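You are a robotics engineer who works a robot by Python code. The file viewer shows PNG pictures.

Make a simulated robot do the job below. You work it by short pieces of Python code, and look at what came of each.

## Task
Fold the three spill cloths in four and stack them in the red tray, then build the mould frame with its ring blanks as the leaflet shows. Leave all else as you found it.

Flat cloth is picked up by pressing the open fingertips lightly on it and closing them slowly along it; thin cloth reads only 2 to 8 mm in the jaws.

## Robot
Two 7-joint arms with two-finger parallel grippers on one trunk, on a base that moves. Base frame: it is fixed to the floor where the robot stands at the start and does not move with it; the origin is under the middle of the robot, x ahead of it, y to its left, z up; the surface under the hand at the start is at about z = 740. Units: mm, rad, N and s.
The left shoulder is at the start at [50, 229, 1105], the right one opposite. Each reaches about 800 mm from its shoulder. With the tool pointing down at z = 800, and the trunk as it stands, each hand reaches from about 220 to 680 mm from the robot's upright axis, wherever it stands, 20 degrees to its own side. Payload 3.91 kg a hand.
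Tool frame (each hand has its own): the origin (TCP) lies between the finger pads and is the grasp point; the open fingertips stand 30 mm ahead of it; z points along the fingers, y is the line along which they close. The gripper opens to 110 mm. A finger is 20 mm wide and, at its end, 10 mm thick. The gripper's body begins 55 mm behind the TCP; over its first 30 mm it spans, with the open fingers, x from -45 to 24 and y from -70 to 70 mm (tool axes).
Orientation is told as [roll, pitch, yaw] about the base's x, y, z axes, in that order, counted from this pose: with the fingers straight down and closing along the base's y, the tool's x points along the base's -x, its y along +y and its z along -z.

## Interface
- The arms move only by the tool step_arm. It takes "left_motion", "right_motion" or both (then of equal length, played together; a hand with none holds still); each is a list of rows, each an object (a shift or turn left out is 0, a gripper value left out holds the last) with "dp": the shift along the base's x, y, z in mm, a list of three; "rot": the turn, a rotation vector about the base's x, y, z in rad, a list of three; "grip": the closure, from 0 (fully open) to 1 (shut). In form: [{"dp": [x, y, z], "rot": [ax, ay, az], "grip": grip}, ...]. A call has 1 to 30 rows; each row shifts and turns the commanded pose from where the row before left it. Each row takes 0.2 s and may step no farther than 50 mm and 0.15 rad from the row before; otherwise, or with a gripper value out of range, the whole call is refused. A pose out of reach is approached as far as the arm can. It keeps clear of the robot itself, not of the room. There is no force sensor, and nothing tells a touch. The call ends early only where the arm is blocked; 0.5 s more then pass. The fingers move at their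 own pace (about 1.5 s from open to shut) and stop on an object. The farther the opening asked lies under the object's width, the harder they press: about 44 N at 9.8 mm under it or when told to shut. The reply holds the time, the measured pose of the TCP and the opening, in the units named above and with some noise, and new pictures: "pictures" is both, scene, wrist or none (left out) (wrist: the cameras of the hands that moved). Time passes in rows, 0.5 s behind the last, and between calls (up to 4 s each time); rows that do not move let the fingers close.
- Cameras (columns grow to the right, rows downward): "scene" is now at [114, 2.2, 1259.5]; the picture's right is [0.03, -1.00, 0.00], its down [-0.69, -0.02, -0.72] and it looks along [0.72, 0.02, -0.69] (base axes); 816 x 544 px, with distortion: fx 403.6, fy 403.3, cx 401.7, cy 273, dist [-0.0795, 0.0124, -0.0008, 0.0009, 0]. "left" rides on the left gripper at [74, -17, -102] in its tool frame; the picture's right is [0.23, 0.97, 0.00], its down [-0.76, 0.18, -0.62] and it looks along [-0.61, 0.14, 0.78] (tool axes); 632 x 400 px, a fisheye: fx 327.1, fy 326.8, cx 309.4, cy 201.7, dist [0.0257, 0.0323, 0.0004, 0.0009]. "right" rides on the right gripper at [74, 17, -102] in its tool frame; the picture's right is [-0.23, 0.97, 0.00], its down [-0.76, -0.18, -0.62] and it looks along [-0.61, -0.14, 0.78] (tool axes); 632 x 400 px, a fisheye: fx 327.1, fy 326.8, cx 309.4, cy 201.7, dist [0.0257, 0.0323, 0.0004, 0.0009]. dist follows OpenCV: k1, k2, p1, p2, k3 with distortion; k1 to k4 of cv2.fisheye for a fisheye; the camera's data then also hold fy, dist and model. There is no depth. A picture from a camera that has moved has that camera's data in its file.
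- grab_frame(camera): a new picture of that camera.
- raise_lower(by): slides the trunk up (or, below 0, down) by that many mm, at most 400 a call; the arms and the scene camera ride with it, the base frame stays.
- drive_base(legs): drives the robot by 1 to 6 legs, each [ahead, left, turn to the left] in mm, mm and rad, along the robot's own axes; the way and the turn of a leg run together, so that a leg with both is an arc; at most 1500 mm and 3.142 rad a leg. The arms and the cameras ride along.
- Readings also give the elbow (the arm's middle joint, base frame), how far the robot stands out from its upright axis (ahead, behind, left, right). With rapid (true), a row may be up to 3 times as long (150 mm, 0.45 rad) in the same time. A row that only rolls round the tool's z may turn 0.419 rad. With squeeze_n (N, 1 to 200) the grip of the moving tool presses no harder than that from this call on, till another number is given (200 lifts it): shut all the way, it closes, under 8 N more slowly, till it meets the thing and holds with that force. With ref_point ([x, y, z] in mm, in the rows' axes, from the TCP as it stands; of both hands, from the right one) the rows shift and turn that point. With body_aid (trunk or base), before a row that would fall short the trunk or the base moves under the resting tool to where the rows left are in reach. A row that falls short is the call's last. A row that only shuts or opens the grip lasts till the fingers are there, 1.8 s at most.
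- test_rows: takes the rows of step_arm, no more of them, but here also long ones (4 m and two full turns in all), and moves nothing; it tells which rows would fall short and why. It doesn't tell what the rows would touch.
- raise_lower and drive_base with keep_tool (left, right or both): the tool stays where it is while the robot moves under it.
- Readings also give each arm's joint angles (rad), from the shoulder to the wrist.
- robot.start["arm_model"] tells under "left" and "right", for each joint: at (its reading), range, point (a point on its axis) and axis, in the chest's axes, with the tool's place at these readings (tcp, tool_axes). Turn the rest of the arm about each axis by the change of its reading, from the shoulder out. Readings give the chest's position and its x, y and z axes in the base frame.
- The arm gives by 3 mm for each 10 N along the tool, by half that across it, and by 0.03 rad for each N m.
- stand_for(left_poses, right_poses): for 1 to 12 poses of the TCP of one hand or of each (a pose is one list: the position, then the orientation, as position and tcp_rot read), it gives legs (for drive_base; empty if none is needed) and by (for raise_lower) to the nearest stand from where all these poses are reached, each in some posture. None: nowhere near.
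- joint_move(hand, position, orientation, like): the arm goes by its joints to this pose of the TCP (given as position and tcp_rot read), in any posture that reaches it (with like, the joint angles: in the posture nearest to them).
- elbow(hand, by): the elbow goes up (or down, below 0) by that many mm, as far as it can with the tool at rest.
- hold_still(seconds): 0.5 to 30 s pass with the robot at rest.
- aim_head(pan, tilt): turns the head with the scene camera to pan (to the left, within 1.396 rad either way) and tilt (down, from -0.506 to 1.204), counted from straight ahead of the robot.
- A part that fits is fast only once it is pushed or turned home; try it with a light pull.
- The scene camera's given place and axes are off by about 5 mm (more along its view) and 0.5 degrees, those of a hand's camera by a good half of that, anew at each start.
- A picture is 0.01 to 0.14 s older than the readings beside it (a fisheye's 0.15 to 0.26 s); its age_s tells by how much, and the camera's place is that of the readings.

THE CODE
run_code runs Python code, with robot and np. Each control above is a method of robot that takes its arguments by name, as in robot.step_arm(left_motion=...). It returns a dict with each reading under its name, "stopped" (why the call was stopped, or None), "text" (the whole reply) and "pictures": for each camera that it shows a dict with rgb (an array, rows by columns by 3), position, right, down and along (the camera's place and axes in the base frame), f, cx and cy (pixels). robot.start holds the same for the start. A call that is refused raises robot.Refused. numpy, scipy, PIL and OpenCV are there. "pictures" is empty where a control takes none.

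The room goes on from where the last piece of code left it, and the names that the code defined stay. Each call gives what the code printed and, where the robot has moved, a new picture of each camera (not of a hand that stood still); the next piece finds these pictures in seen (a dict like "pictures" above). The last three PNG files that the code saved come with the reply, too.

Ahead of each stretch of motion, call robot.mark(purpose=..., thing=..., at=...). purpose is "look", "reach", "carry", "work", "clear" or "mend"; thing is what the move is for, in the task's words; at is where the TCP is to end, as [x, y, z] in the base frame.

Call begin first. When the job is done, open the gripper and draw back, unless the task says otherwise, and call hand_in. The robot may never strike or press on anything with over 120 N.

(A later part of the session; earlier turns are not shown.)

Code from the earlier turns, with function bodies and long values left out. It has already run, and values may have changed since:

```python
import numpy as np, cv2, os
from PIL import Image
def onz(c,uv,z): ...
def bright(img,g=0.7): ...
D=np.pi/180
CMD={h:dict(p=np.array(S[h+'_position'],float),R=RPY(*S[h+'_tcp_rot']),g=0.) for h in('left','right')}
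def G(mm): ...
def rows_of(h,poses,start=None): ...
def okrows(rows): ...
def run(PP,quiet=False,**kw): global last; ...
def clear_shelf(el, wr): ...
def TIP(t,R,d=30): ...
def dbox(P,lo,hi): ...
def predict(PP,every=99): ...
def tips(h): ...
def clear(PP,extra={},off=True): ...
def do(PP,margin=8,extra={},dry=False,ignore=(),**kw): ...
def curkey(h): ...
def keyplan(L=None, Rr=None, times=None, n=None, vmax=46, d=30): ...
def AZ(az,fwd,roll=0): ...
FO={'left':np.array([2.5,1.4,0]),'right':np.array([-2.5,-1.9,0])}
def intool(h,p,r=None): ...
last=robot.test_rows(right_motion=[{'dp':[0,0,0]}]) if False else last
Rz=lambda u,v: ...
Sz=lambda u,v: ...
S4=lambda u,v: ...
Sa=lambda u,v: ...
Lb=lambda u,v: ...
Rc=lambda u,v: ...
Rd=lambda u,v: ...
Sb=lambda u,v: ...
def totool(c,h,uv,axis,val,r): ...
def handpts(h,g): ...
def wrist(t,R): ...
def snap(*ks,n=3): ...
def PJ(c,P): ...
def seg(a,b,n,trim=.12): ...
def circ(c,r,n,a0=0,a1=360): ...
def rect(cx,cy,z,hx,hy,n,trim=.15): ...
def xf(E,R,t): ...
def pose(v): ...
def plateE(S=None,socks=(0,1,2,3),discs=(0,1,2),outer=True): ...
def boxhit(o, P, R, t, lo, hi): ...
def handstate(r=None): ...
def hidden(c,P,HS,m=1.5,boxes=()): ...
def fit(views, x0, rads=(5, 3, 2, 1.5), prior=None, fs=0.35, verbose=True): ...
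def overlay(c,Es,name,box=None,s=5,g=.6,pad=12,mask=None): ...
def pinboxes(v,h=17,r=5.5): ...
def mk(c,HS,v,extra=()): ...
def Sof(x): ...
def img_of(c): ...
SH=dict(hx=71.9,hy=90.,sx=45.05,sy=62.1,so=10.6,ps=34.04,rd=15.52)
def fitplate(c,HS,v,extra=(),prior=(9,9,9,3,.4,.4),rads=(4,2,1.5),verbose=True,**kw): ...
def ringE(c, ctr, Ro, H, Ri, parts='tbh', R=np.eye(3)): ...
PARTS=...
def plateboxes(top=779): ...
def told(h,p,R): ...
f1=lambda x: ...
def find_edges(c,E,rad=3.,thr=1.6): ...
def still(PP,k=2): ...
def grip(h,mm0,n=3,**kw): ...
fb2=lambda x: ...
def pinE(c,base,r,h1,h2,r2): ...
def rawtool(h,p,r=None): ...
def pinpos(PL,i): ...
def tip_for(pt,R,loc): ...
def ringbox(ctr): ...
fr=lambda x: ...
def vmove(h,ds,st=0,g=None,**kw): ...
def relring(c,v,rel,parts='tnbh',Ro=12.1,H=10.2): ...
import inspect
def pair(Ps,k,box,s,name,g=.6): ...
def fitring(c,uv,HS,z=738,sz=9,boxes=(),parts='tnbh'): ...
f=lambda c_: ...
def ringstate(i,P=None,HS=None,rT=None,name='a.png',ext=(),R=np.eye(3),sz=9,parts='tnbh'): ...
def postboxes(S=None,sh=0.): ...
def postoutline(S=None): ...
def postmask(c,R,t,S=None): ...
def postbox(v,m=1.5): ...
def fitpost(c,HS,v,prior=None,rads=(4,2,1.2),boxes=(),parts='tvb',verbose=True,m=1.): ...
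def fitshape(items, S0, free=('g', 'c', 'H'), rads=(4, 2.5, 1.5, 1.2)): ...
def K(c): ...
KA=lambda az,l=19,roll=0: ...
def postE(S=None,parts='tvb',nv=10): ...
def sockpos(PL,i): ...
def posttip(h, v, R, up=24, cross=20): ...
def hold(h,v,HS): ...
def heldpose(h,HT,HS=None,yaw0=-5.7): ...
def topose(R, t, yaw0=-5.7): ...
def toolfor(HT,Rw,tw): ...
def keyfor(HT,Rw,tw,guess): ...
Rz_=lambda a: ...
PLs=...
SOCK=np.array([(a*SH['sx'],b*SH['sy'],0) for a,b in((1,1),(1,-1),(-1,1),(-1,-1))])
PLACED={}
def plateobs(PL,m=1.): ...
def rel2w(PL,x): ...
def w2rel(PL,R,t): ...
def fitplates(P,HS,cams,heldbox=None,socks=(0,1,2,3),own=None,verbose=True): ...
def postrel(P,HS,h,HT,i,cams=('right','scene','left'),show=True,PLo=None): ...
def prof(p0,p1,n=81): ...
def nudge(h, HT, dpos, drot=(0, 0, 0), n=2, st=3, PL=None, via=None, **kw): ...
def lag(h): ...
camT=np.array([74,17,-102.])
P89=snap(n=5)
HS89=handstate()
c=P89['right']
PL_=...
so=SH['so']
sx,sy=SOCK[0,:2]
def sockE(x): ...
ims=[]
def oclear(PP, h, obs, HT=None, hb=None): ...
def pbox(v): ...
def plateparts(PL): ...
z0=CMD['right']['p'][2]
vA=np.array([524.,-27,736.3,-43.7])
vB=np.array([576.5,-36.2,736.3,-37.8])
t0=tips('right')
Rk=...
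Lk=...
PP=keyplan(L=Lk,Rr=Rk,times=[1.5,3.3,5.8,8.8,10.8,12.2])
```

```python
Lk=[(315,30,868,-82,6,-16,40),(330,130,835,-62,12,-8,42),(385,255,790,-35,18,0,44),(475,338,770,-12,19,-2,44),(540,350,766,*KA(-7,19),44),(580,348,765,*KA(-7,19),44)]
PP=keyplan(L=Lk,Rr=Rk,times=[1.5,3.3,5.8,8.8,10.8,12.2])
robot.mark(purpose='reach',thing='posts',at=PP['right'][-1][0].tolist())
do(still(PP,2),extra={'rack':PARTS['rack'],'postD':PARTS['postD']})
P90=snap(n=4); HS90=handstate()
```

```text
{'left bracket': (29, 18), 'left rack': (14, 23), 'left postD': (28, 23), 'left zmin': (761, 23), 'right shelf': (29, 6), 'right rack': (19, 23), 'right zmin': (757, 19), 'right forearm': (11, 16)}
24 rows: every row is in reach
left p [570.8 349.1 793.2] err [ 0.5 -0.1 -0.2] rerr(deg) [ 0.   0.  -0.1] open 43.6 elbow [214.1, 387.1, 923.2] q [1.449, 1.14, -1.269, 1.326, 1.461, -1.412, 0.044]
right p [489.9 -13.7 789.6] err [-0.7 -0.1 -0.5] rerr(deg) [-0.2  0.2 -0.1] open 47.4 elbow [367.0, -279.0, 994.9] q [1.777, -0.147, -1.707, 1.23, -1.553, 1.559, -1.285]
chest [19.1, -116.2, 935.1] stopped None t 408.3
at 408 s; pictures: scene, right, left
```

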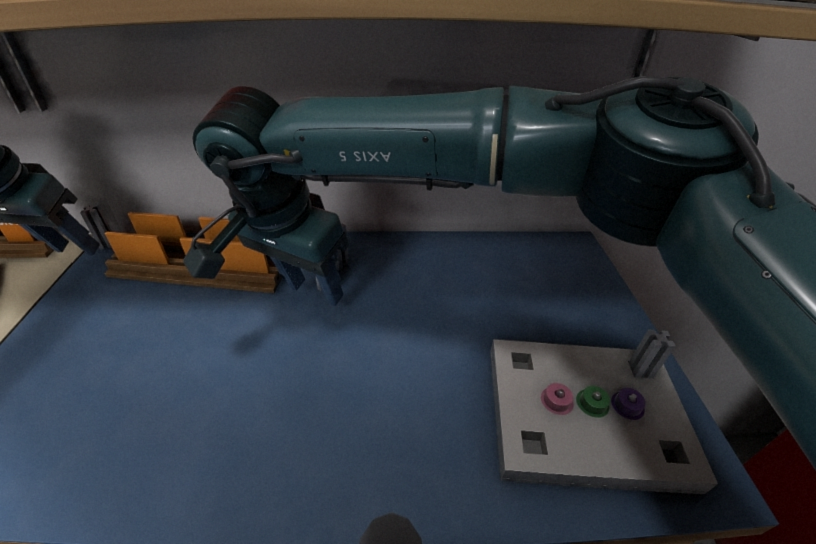

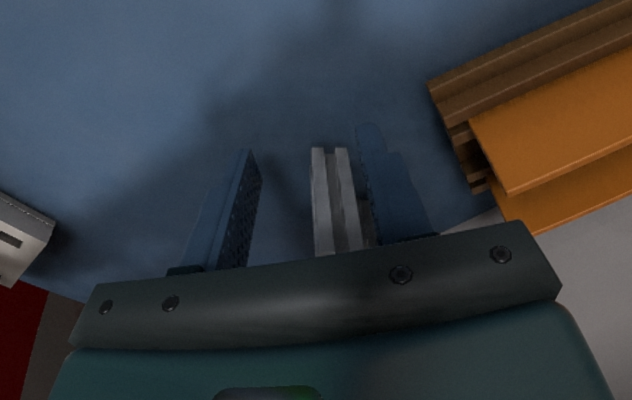

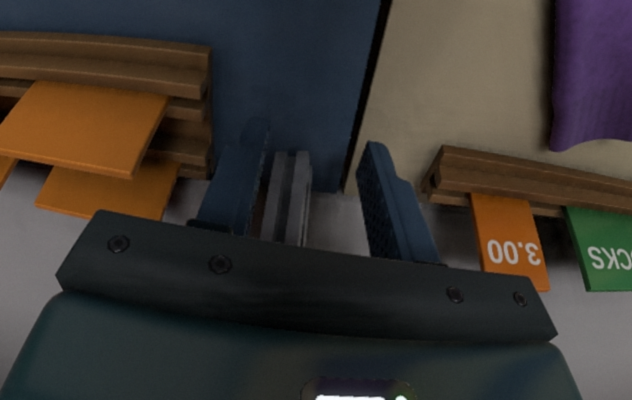

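```python
c=P90['right']; print(PJ(c,vA[:3]),PJ(c,vB[:3]))
b=onz(c,(330,148),736.3); print('front bottom',b)
Image.fromarray(bright(c['rgb'],.55)).crop((270,110,410,270)).resize((840,960),Image.BICUBIC).save('a.png')
overlay(c,[xf(postE(),*pose(vA)),xf(postE(),*pose(vB))],'b.png',box=(270,110,410,270),s=6,g=.55)
c=P90['left']; b=onz(c,(291,152),738); print('D front bottom',b)
Image.fromarray(bright(c['rgb'],.55)).crop((230,110,370,270)).resize((840,960),Image.BICUBIC).save('c.png')
```

```text
[[327.5 156.2]] [[364.1 202.7]]
front bottom [519.9 -22.  736.3]
b.png (270, 110, 410, 270) 6
D front bottom [612.7 337.9 738. ]
at 408 s; pictures: a.png, b.png, c.png
```

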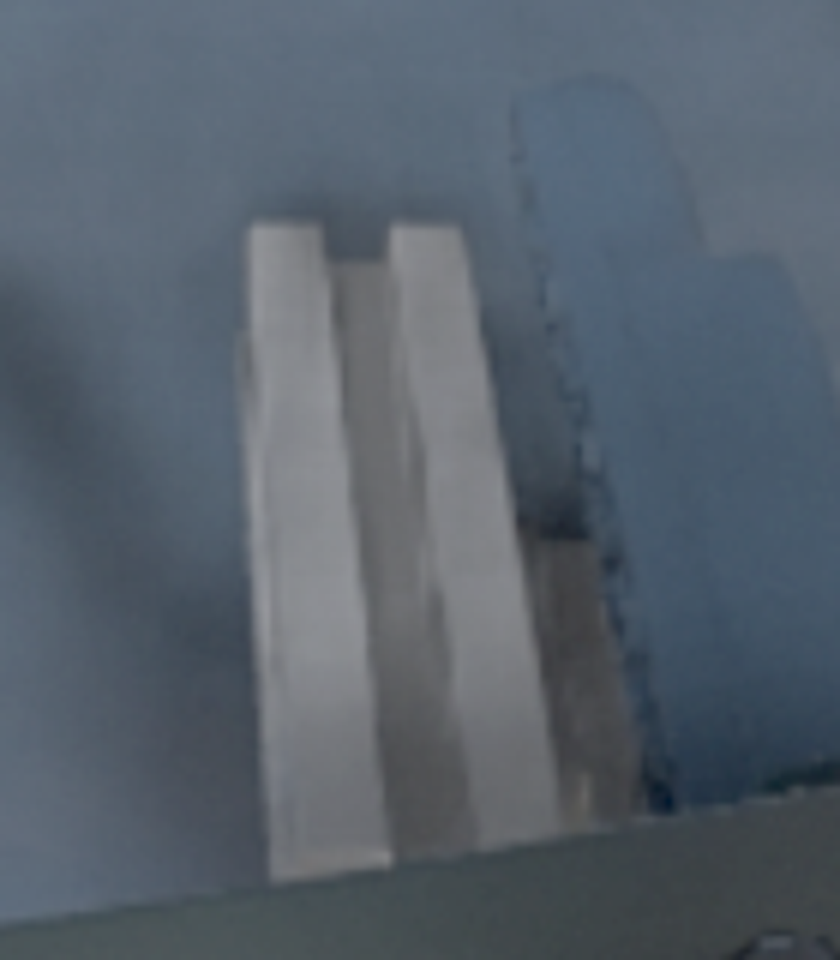

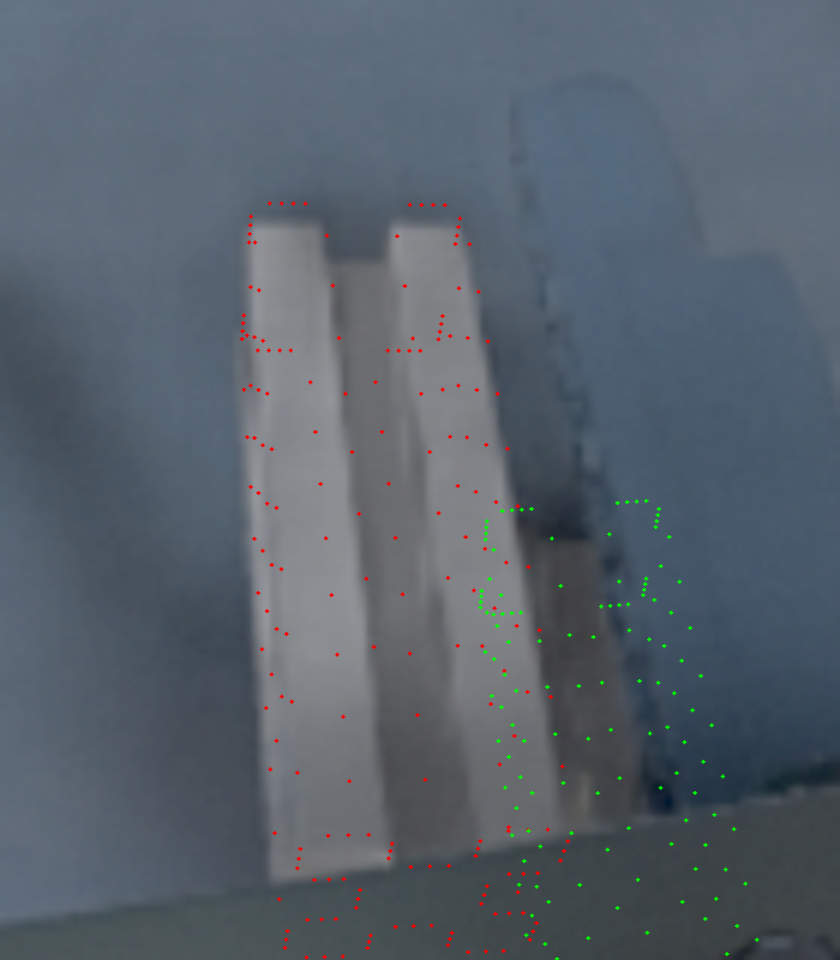

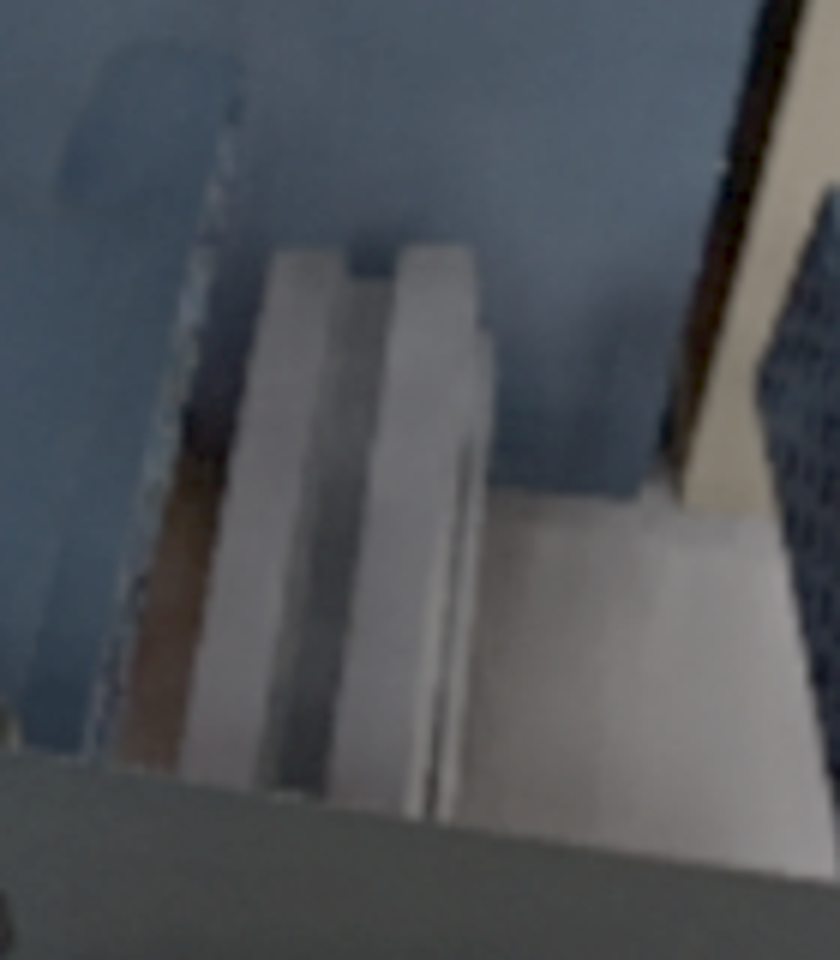

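```python
c=P90['right']
vA,EA=fitpost(c,HS90,(526.5,-28.7,736.5,-43.7),prior=[9,9,1,1],rads=(3,1.5,1.2),m=2)
i1=overlay(c,[EA],None,box=(270,110,410,270),s=5,g=.55,mask=lambda P:hidden(c,P,HS90,m=2))
c=P90['left']
vD,ED=fitpost(c,HS90,(622.5,338.5,738,3),prior=[9,9,1.5,9],rads=(4,2,1.5,1.2),m=2)
i2=overlay(c,[ED],None,box=(230,110,370,270),s=5,g=.55,mask=lambda P:hidden(c,P,HS90,m=2))
Image.fromarray(np.concatenate([i1,i2],1)).save('a.png')
for uv in ((325,192),(211,47),(211,178)): print(onz(c,uv,vD[2]))
```

```text
n [65] sig 0.30 px x [524.5, -27.92, 738.37, -43.2] +- [0.5, 0.34, 0.65, 0.31]
n [58] sig 0.42 px x [618.26, 338.91, 739.74, 2.07] +- [1.19, 0.06, 1.06, 0.53]
[647.6 362.8 739.7]
[544.1 298.4 739.7]
[646.  284.2 739.7]
at 408 s; pictures: a.png
```

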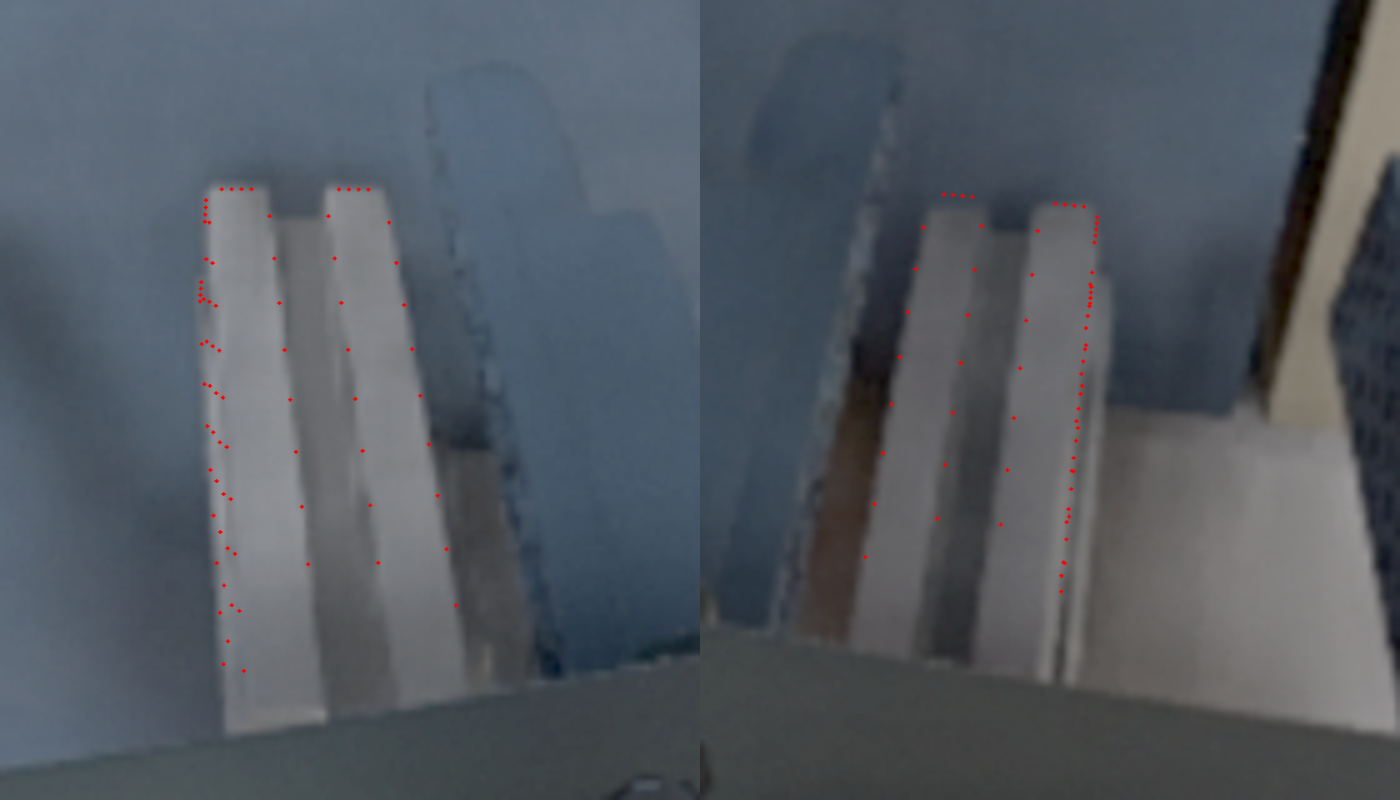

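```python
c=P90['left']; ims=[]
for y0 in (10,16,22):
    ctr=np.array([612.7,337.9])+9.8*np.array([np.cos(y0*D),np.sin(y0*D)])
    v,E=fitpost(c,HS90,(*ctr,738,y0),prior=[9,9,1.5,9],rads=(2.5,1.5,1.2),m=2)
    ims.append(overlay(c,[E],None,box=(250,135,330,260),s=6,g=.55,mask=lambda P:hidden(c,P,HS90,m=2)))
Image.fromarray(np.concatenate(ims,1)).save('a.png')
```

```text
n [59] sig 0.21 px x [622.08, 340.09, 737.32, 13.26] +- [0.58, 0.03, 0.52, 0.26]
n [59] sig 0.24 px x [622.04, 340.09, 737.35, 13.26] +- [0.65, 0.03, 0.58, 0.29]
n [47] sig 0.35 px x [617.07, 340.95, 742.11, 17.82] +- [0.97, 0.09, 0.85, 0.78]
at 408 s; pictures: a.png
```

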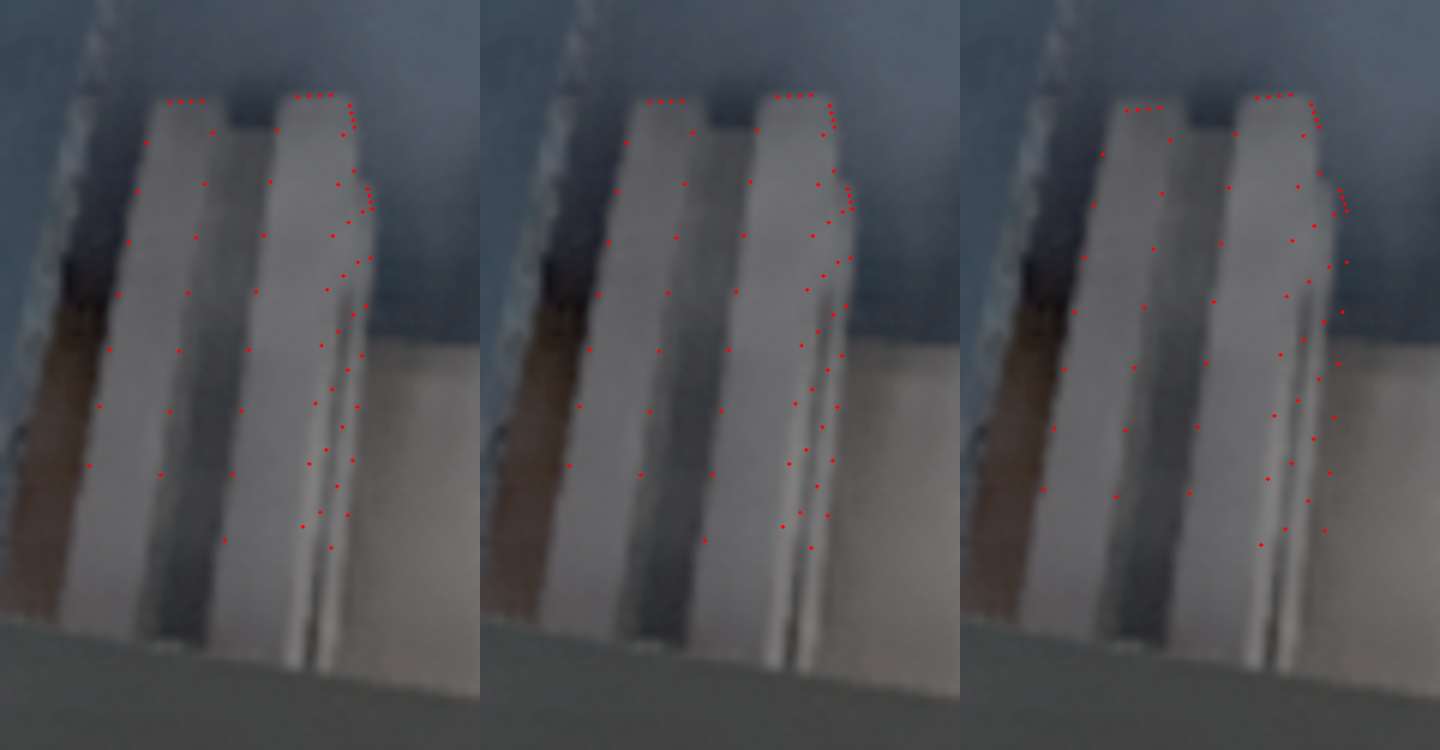

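```python
vD=np.array([622.1,340.1,737.3,13.3]); vA=np.array([525.,-28.3,737.7,-43.4])
RA=AZ(-43.4,14); tA=posttip('right',vA,RA,up=24)+[.5,0,.5]
RD=AZ(13.3,25); tD=posttip('left',vD,RD,up=26,cross=16)+[-.3,0,.2]; print(tA,tD)
PP=keyplan(L=[(tD[0]-22,tD[1]-3,764,*KA(7,23),44),(*tD,*KA(13.3,25),36)],Rr=[(tA[0]-15,tA[1]+12,762,*KA(-38,14),46),(*tA,*KA(-43.4,14),35)],times=[1,2],n=7)
oclear(PP,'right',{'A':pbox(vA),'B':pbox(vB+[1,-1,1,0])})
oclear(PP,'left',{'D':pbox(vD),'wall':(np.eye(3),np.zeros(3),np.array([650,-900,0]),np.array([900,900,2000])),'rack':(Rz_(-7),np.array([544,298.4,737]),np.array([0,-250,0]),np.array([103,0,66]))})
robot.mark(purpose='reach',thing='posts',at=TIP(tA,RA).tolist())
do(still(PP,2),margin=8)
P91=snap('left','right',n=4); HS91=handstate()
vA1,EA=fitpost(P91['right'],HS91,vA,rads=(3,1.5,1.2),m=1.5); print(intool('right',vA1[:3]),intool('right',vA1[:3]+[0,0,44]))
vD1,ED=fitpost(P91['left'],HS91,vD,rads=(3,1.5,1.2),m=1.5); print(intool('left',vD1[:3]),intool('left',vD1[:3]+[0,0,42]))
i1=overlay(P91['right'],[EA],None,box=(240,80,380,270),s=4.5,g=.55,mask=lambda P:hidden(P91['right'],P,HS91,m=1.5))
i2=overlay(P91['left'],[ED],None,box=(240,80,380,270),s=4.5,g=.55,mask=lambda P:hidden(P91['left'],P,HS91,m=1.5))
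Image.fromarray(np.concatenate([i1,i2],1)).save('a.png')
```

```text
[529.3 -28.  761.6] [631.6 341.  764.6]
{('hand', 'A'): (7.2, 6), ('hand', 'B'): (19.2, 6)}
{('hand', 'D'): (7.9, 6), ('hand', 'wall'): (5.7, 6), ('hand', 'rack'): (5.8, 3)}
{'left wall': (13, 6), 'left bracket': (30, 0), 'left zmin': (759, 4), 'right zmin': (757, 0), 'right forearm': (21, 0)}
9 rows: every row is in reach
left p [619.6 338.2 791.8] err [0.4 0.1 0.1] rerr(deg) [-0.3 -0.1  0.1] open 35.8 elbow [248.0, 366.0, 919.1] q [1.449, 1.012, -1.278, 1.257, 1.262, -1.337, 0.466]
right p [523.7 -23.5 790.3] err [-0.3 -0.5 -0.4] rerr(deg) [ 0.2  0.  -0.1] open 35.3 elbow [365.1, -264.9, 989.0] q [1.761, -0.194, -1.724, 1.031, -1.536, 1.599, -1.173]
chest [19.1, -116.1, 935.1] stopped None t 410.7
n [115] sig 0.29 px x [525.16, -28.03, 736.77, -43.85] +- [0.07, 0.1, 0.1, 0.2]
[11.3  0.4 53. ] [ 0.7  0.5 10.2]
n [110] sig 0.37 px x [621.82, 339.95, 736.91, 11.49] +- [0.19, 0.1, 0.12, 0.3]
[18.4  0.1 50.8] [ 0.6 -0.1 12.8]
at 411 s; pictures: scene, right, left, a.png
```

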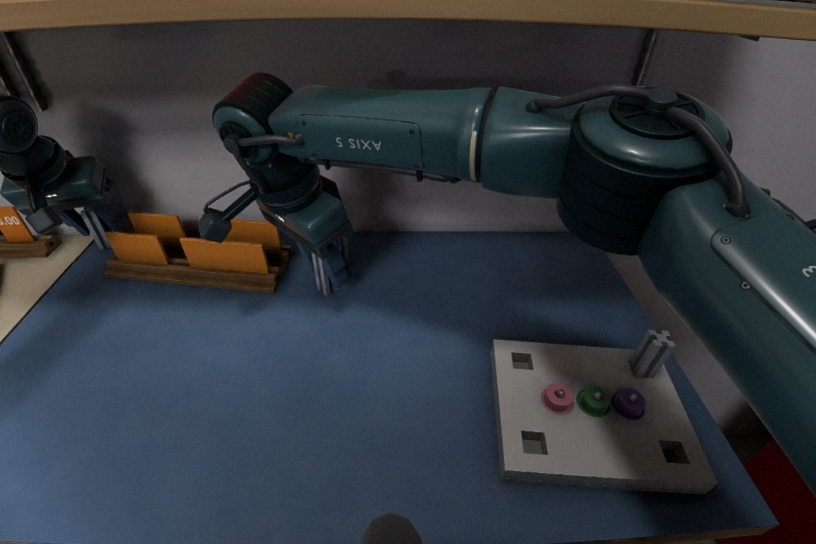

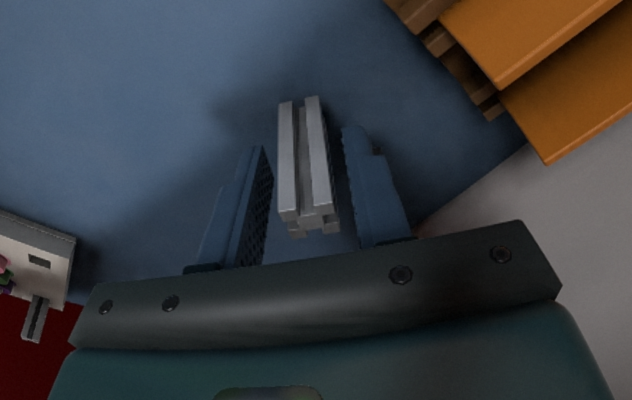

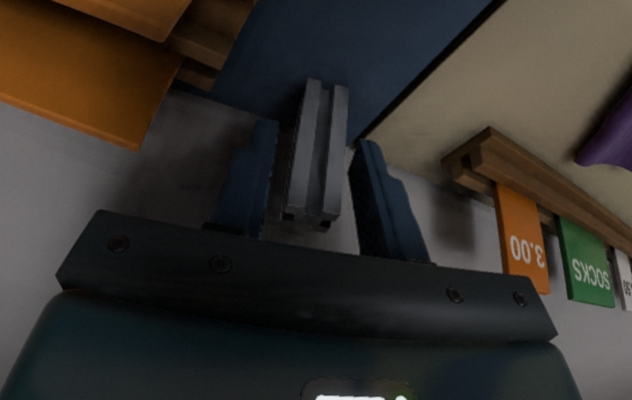

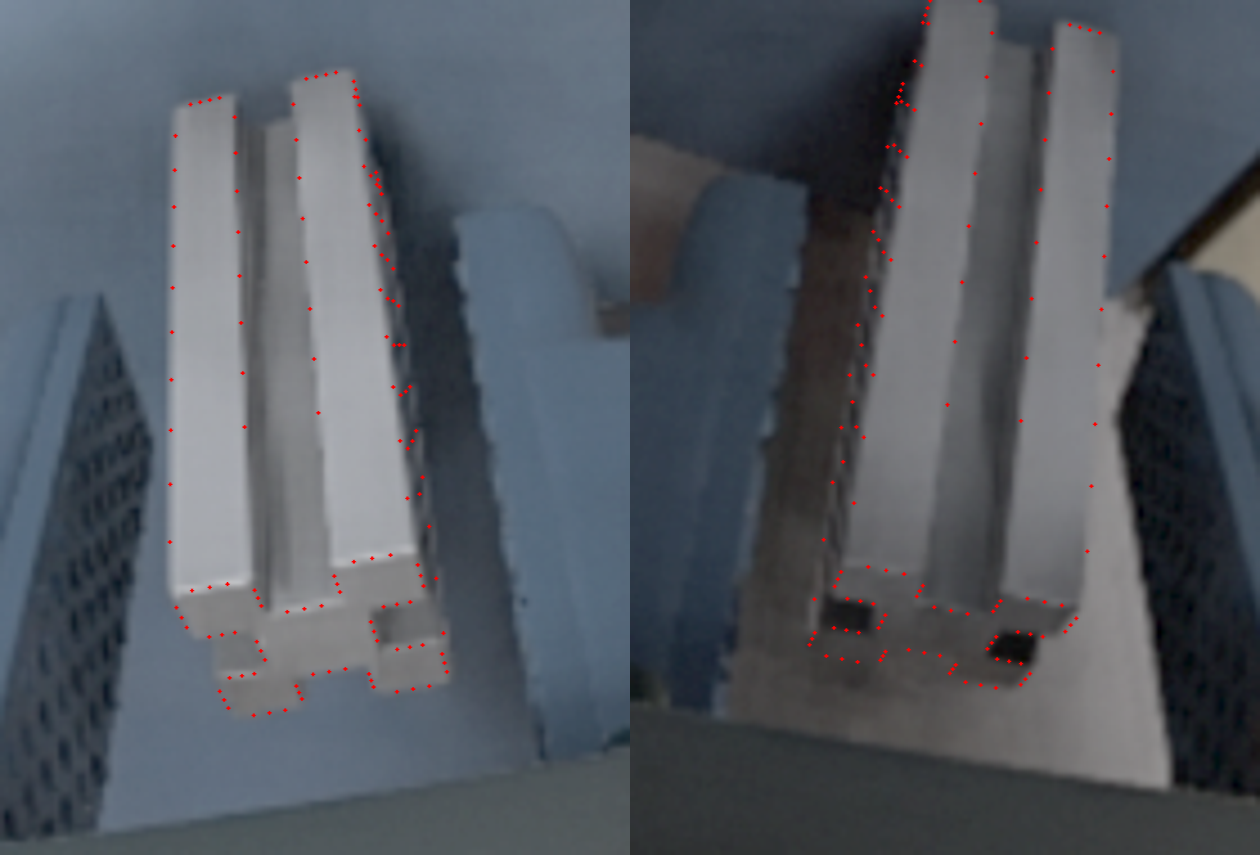

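```python
r=run({h:[(CMD[h]['p'],CMD[h]['R'],G(33)),(CMD[h]['p'],CMD[h]['R'],1.)] for h in('left','right')})
P92=snap('left','right',n=4); HS92=handstate()
v2,E2=fitpost(P92['right'],HS92,(*vA1,0,0),rads=(3,1.5,1.2),prior=[9,9,9,2,1,1]); HTp=hold('right',v2,HS92); print(HTp[1])
v3,E3=fitpost(P92['left'],HS92,(*vD1[:3],13,0,0),rads=(4,2,1.5,1.2),prior=[9,9,9,2,1,1]); HTd=hold('left',v3,HS92); print(HTd[1])
i1=overlay(P92['right'],[E2],None,box=(240,70,380,260),s=4.5,g=.55,mask=lambda P:hidden(P92['right'],P,HS92,m=1))
i2=overlay(P92['left'],[E3],None,box=(240,70,380,260),s=4.5,g=.55,mask=lambda P:hidden(P92['left'],P,HS92,m=1))
Image.fromarray(np.concatenate([i1,i2],1)).save('a.png')
assert 18<last['right_opening']<21
PLr0=np.array([341.0,-305.9,762.3,-5.67,.3,.25]); PLs['right']=PLr0.copy()
s=sockpos(PLr0,0); Rpl=Rz_(-5.67)
ks=[keyfor(HTp,Rz_(-42),(520,-33,745),-42),keyfor(HTp,Rz_(-30),(480,-105,750),-30),keyfor(HTp,Rz_(-14),(440,-185,764),-14),keyfor(HTp,Rpl,s+[10,14,7.5],0),keyfor(HTp,Rpl,s+[0,0,3],0)]
PP=keyplan(Rr=ks,times=[1,3.6,6.2,8.2,9.5],n=12)
PB=((-10,-10,0),(10,10,66.5))
oclear(PP,'right',{**plateparts(PLr0),'B':pbox(vB+[1,-1,1,0])},HTp,PB)
predict(PP)
robot.mark(purpose='carry',thing='post',at=PP['right'][-1][0].tolist())
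do(still(PP,3),margin=8,dry=True)
```

```text
left p [619.5 338.7 791.7] err [ 0.3  0.6 -0. ] rerr(deg) [-0.3 -0.1  0.1] open 19.3 elbow [248.0, 366.0, 919.1] q [1.447, 1.014, -1.278, 1.255, 1.26, -1.337, 0.463]
right p [523.6 -23.4 790.4] err [-0.4 -0.4 -0.3] rerr(deg) [ 0.2  0.  -0.1] open 19.4 elbow [365.1, -264.9, 989.0] q [1.761, -0.194, -1.724, 1.031, -1.536, 1.599, -1.173]
chest [19.1, -116.1, 935.1] stopped None t 411.7
n [78] sig 0.31 px x [524.74, -29.05, 736.24, -44.2, 0.13, 0.62] +- [0.14, 0.19, 0.27, 0.41, 0.15, 0.2]
[ 8.4 -3.4 53.7]
n [74] sig 0.32 px x [621.77, 341.49, 736.83, 13.44, -0.28, 0.49] +- [0.17, 0.15, 0.2, 0.46, 0.14, 0.27]
[20.6  2.5 50.9]
{('hand', 'B'): (20.5, 0), ('part', 'plate'): (2.9, 11), ('part', 'rings'): (23.2, 11)}
right 11 [ 387.  -244.7  819.5] e0 elb [ 299.8 -538.4 1012.2] wr [ 339.7 -240.5 1003.5] shelf 52 [1.9, 0.74, -1.66, 2.25, -1.55, 1.53, -1.54]
right forearm-shelf room 6
{'right shelf': (19, 6), 'right zmin': (760, 0), 'right forearm': (6, 4)}
15 rows: every row is in reach
NOT OK ['right forearm'] True
at 412 s; pictures: scene, right, left, a.png
```

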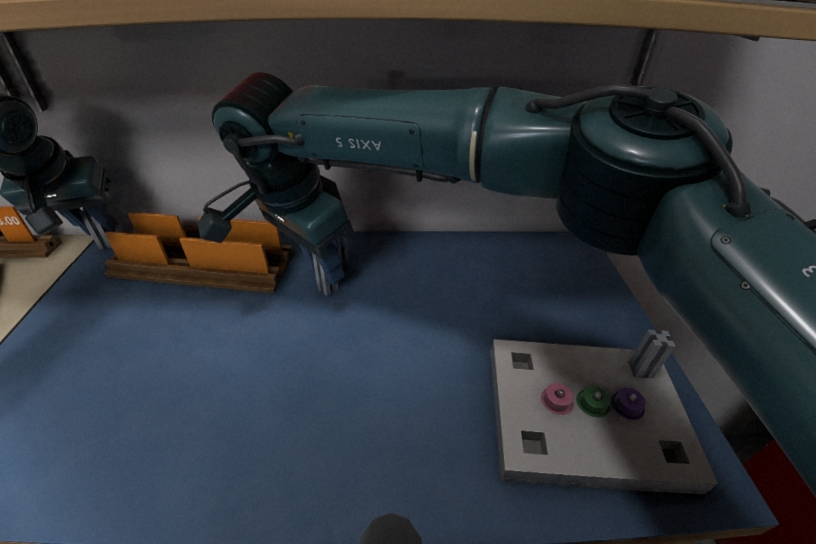

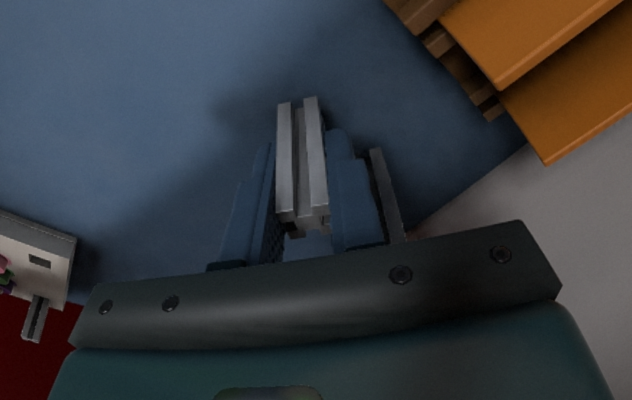

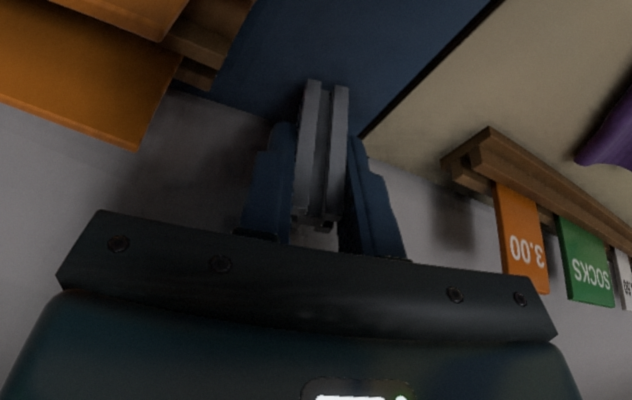

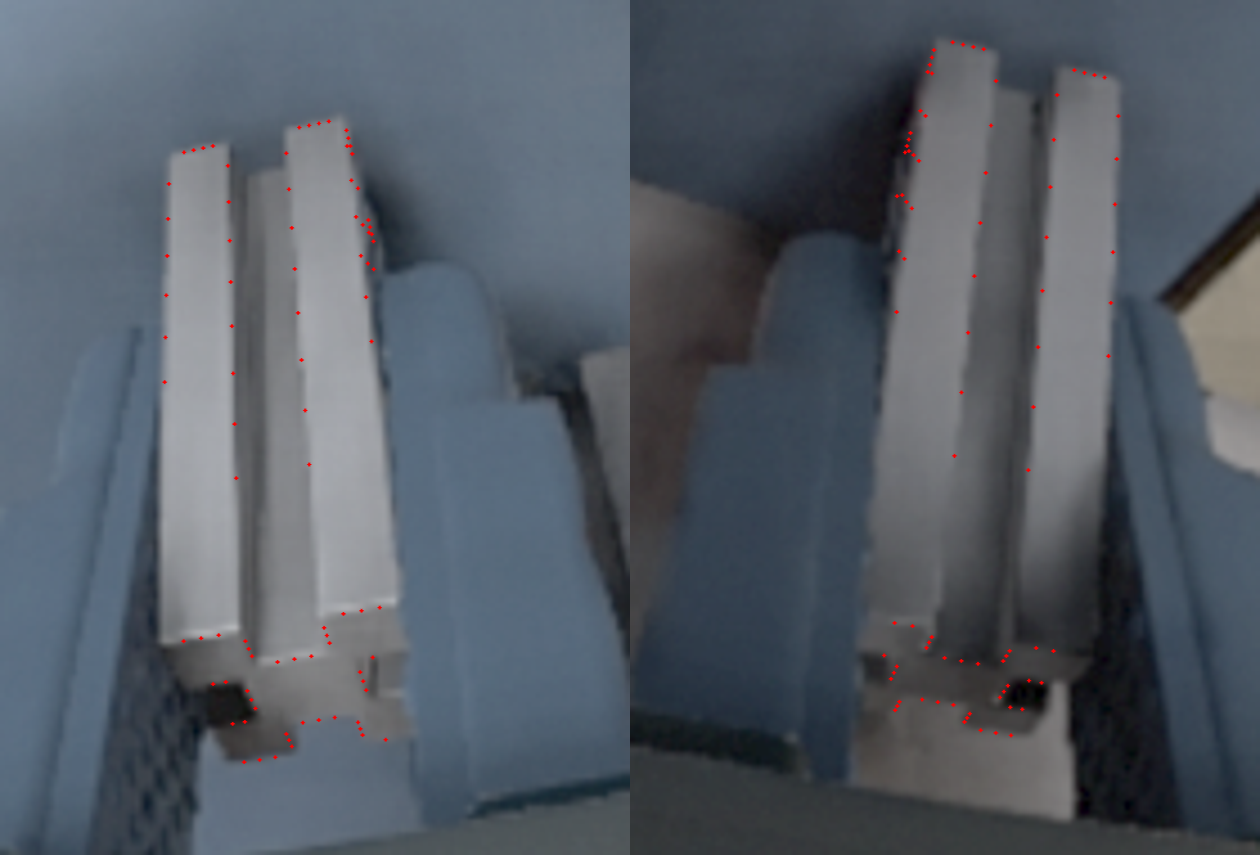

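```python
HTp=(HTp[0],camT+(HTp[1]-camT)*(1-.5/135))
best=None
for (x1,y1,x2,y2,z2) in ((470,-70,415,-150,752),(490,-130,450,-200,752),(450,-60,400,-140,752),(440,-50,385,-135,752)):
    ks=[keyfor(HTp,Rz_(-42),(518,-31,743),-42),keyfor(HTp,Rz_(-28),(x1,y1,744),-30),keyfor(HTp,Rz_(-12),(x2,y2,z2),-14),keyfor(HTp,Rpl,s+[(x2-s[0])*.25,26,7.5],0),keyfor(HTp,Rpl,s+[0,0,3],0)]
    PP_=keyplan(Rr=ks,times=[.9,3.6,6.2,8.4,10],n=13)
    o=oclear(PP_,'right',{**plateparts(PLr0),'B':pbox(vB+[1,-1,1,0])},HTp,PB); cl=clear(PP_); print(cl['right forearm'],cl['right shelf'],all(okrows(rows_of('right',PP_['right'])) for _ in [0]))
    if best is None or cl['right forearm'][0]>best[0]: best=(cl['right forearm'][0],PP_)
PP=best[1]
do(still(PP,3),margin=8)
P93=snap('right','scene',n=6); HS93=handstate()
d,PLf=postrel(P93,HS93,'right',HTp,0,cams=('right','scene'))
```

```text
{('hand', 'B'): (20.9, 0), ('part', 'plate'): (2.9, 12), ('part', 'rings'): (23.2, 12)}
(6, 5) (35, 8) True
{('hand', 'plate'): (21.3, 7), ('hand', 'B'): (21.1, 0), ('part', 'plate'): (1.5, 8), ('part', 'rings'): (23.2, 12)}
(10, 3) (25, 8) True
{('hand', 'B'): (20.7, 0), ('part', 'plate'): (2.9, 12), ('part', 'rings'): (23.2, 12)}
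(4, 5) (36, 4) True
{('hand', 'B'): (20.5, 0), ('part', 'plate'): (2.9, 12), ('part', 'rings'): (23.2, 12)}
(3, 6) (37, 3) True
{'right shelf': (25, 8), 'right zmin': (759, 0), 'right forearm': (10, 3)}
16 rows: every row is in reach
right p [ 386.6 -245.   818.5] err [-0.8 -0.2 -0.5] rerr(deg) [ 0.   0.2 -0.2] open 19.3 elbow [298.9, -539.0, 1014.1] q [1.911, 0.74, -1.67, 2.257, -1.543, 1.52, -1.541]
chest [19.1, -116.1, 934.8] stopped None t 415.0
n [102] sig 0.13 px x [341.07, -306.68, 761.58, -5.7, 0.3, 0.39] +- [0.02, 0.02, 0.04, 0.02, 0.03, 0.03]
n [154] sig 0.12 px x [344.24, -297.47, 757.98, -5.47, 0.89, 0.21] +- [0.06, 0.07, 0.15, 0.02, 0.05, 0.05]
model   [-1.09, 0.51, 3.28, -0.14, -0.28, -0.24]
own     [-1.14, 0.38, 2.47, -0.24, -0.28, -0.13]
own ray per mm of z [-0.76, 0.14, 1.0]
with scene n 52 [-2.04, 0.55, 3.66]
at 415 s; pictures: scene, right, a.png
```

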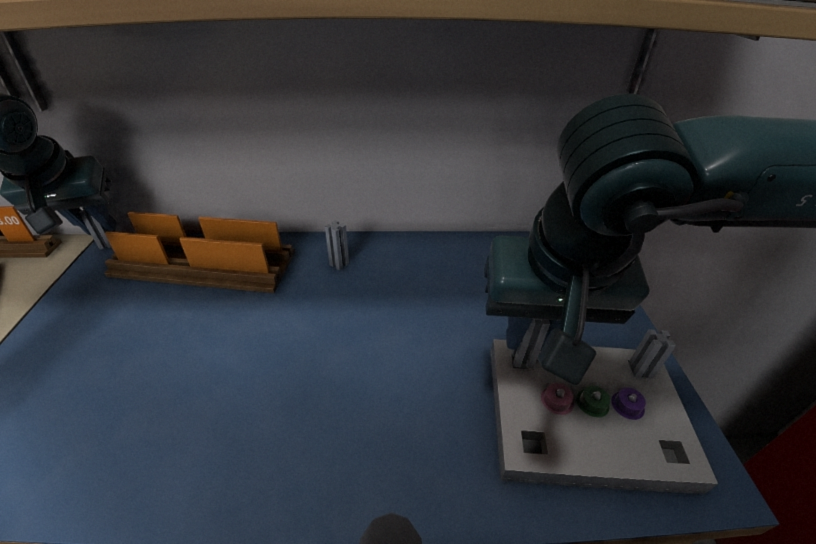

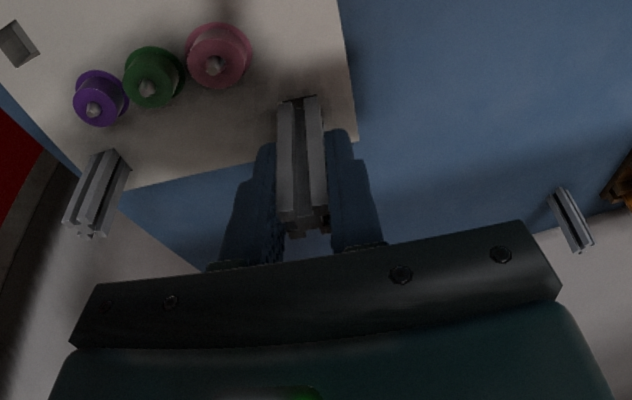

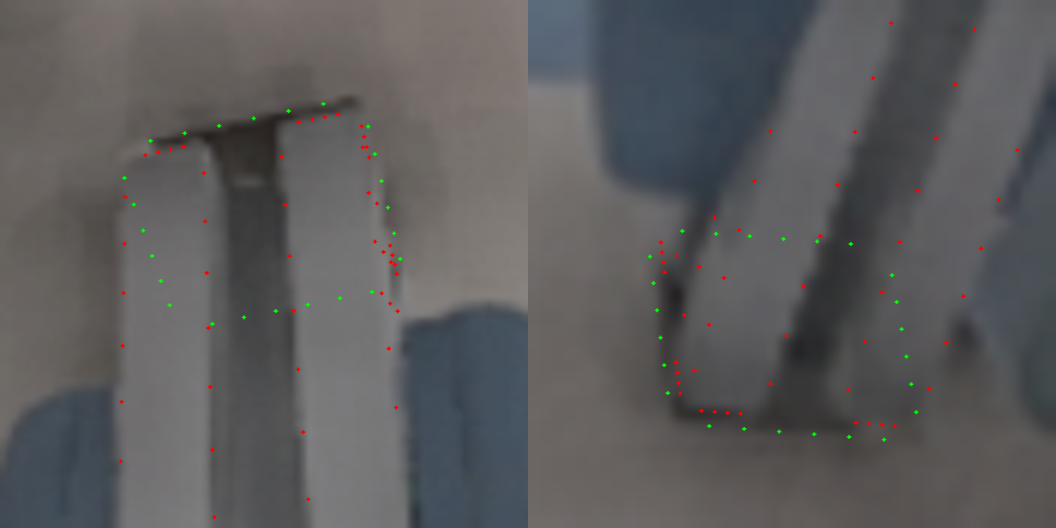

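```python
def insertpost(h,HT,dx,dy,gap,dyaw=0,base=-.5):
    robot.mark(purpose='carry',thing='post',at=(CMD[h]['p']+[dx,dy,-gap-16]).tolist())
    dz=-(gap+3.2); a=(gap-1.6)/-dz
    r=nudge(h,HT,(dx,dy,dz),(0,0,dyaw),via=[(.7,a*.5),(1,a),(1,a+(1-a)*.45),(1,1)],st=0)
    if lag(h)[2]-base<1.3:
        r=nudge(h,HT,(0,0,-17.5),via=[(1,.22),(1,.48),(1,.74),(1,1)],st=1); return True
    return False
ok=insertpost('right',HTp,1.8,-.5,3.4,.2)
P94=snap('right','scene',n=5); HS94=handstate()
d,PLf=postrel(P94,HS94,'right',HTp,0,cams=('right','scene'))
```

```text
right p [ 388.8 -245.9  812. ] err [-0.3 -0.4 -0.4] rerr(deg) [ 0.1  0.1 -0.3] open 19.3 elbow [300.0, -539.0, 1010.0] q [1.897, 0.744, -1.681, 2.257, -1.564, 1.511, -1.543]
chest [19.1, -116.1, 934.8] stopped None t 416.2
right p [ 388.6 -245.9  799.4] err [-0.5 -0.4  4.5] rerr(deg) [ 0.  -0.  -0.1] open 19.3 elbow [302.0, -538.9, 1003.2] q [1.868, 0.742, -1.7, 2.267, -1.609, 1.494, -1.532]
chest [18.7, -116.1, 935.0] stopped None t 417.4
n [84] sig 0.19 px x [341.18, -306.81, 761.72, -5.47, 0.3, 0.34] +- [0.04, 0.02, 0.06, 0.03, 0.04, 0.04]
n [133] sig 0.09 px x [344.15, -297.35, 758.24, -5.44, 0.99, 0.14] +- [0.07, 0.08, 0.18, 0.02, 0.05, 0.05]
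model   [1.41, -0.32, -15.96, -0.14, -0.27, -0.35]
own     [2.14, -0.31, -17.52, 0.68, -0.25, -0.41]
own ray per mm of z [-0.77, 0.14, 1.0]
with scene n 21 [0.39, 0.02, -15.24]
at 417 s; pictures: scene, right, a.png
```

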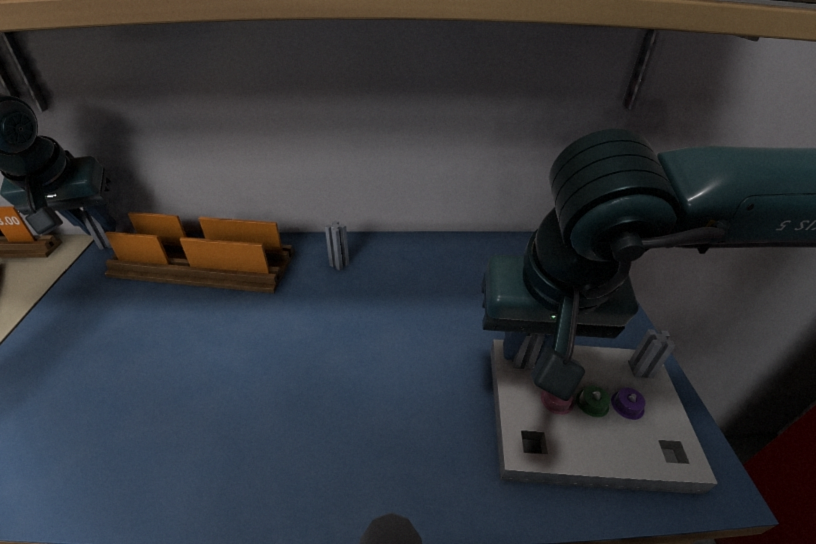

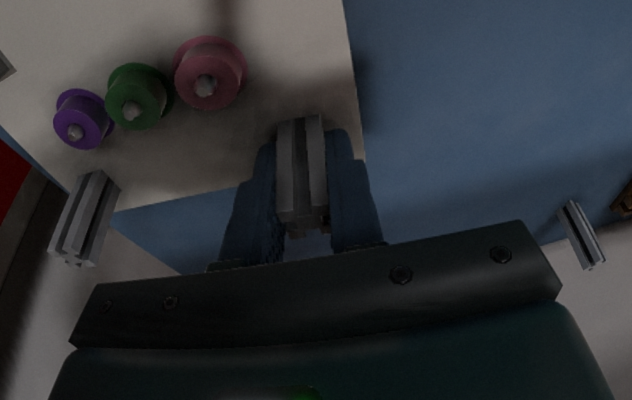

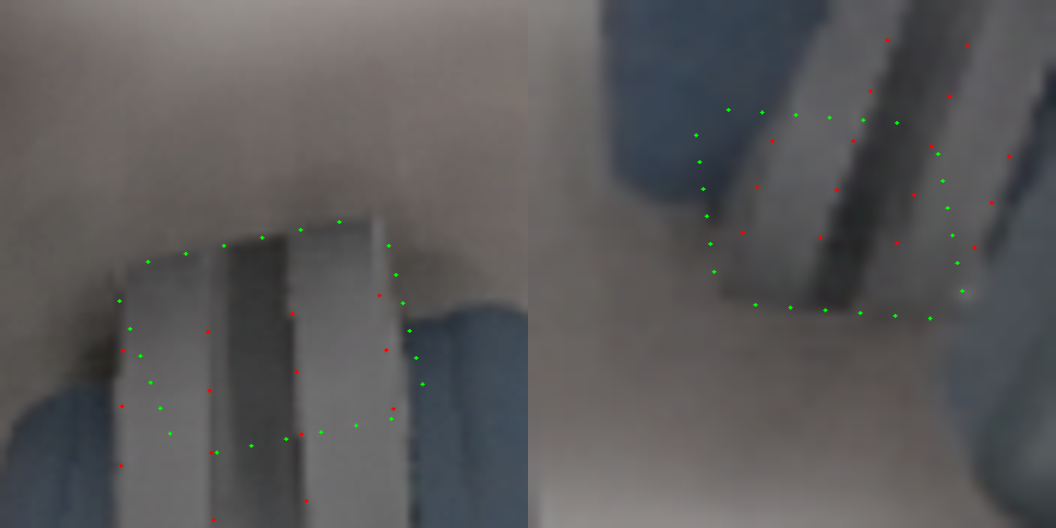

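```python
robot.mark(purpose='clear',thing='post',at=[420,-248,808])
z0=CMD['right']['p'][2]
r=vmove('right',[(0,0,799.4-z0)],quiet=True)
r=vmove('right',[(0,0,0)],g=G(37),quiet=True)
PLACED['post0']=(SOCK[0]+[-10,-10,0],SOCK[0]+[10,10,50.5])
vB=np.array([578.5,-37.5,737,-37.8]); t0=tips('right')
Rk=[(t0[0]+18,t0[1]-1.8,774,*KA(-5.7,14),38),(t0[0]+50,t0[1]+2,771,*KA(-6,14),40),(495,-190,765,*KA(-10,14),44),(520,-90,762,*KA(-16,14),48),(531,-45,762,*KA(-21,14),48),(552,-26,762,*KA(-27,14),48)]
PP=keyplan(Rr=Rk,times=[1.3,2.8,5,7.4,8.8,10],n=13)
oclear(PP,'right',{**plateparts(PLs['right']),'B':pbox(vB)})
robot.mark(purpose='reach',thing='post',at=PP['right'][-1][0].tolist())
do(still(PP,2),extra={'rack':PARTS['rack']})
P95=snap('right','scene',n=4); HS95=handstate(); c=P95['right']
vB1,EB=fitpost(c,HS95,vB,prior=[9,9,1,1],rads=(6,3,1.5,1.2),m=2)
overlay(c,[EB],'a.png',box=(270,110,410,270),s=5,g=.55,mask=lambda P:hidden(c,P,HS95,m=2))
```

```text
{('hand', 'plate'): (7.5, 0), ('hand', 'post0'): (7.5, 2), ('hand', 'B'): (11.7, 12)}
{'right shelf': (34, 3), 'right rack': (21, 14), 'right zmin': (758, 8), 'right forearm': (17, 8)}
15 rows: every row is in reach
right p [544.1 -23.  791.5] err [-1.4 -0.3  0.4] rerr(deg) [-0.2  0.1 -0.2] open 48.2 elbow [367.0, -269.1, 983.9] q [1.744, -0.182, -1.703, 0.997, -1.583, 1.548, -1.497]
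chest [19.1, -116.1, 934.7] stopped None t 421.7
n [76] sig 0.23 px x [576.57, -36.82, 738.1, -37.55] +- [0.25, 0.18, 0.35, 0.17]
a.png (270, 110, 410, 270) 5
at 422 s; pictures: scene, right, a.png
```

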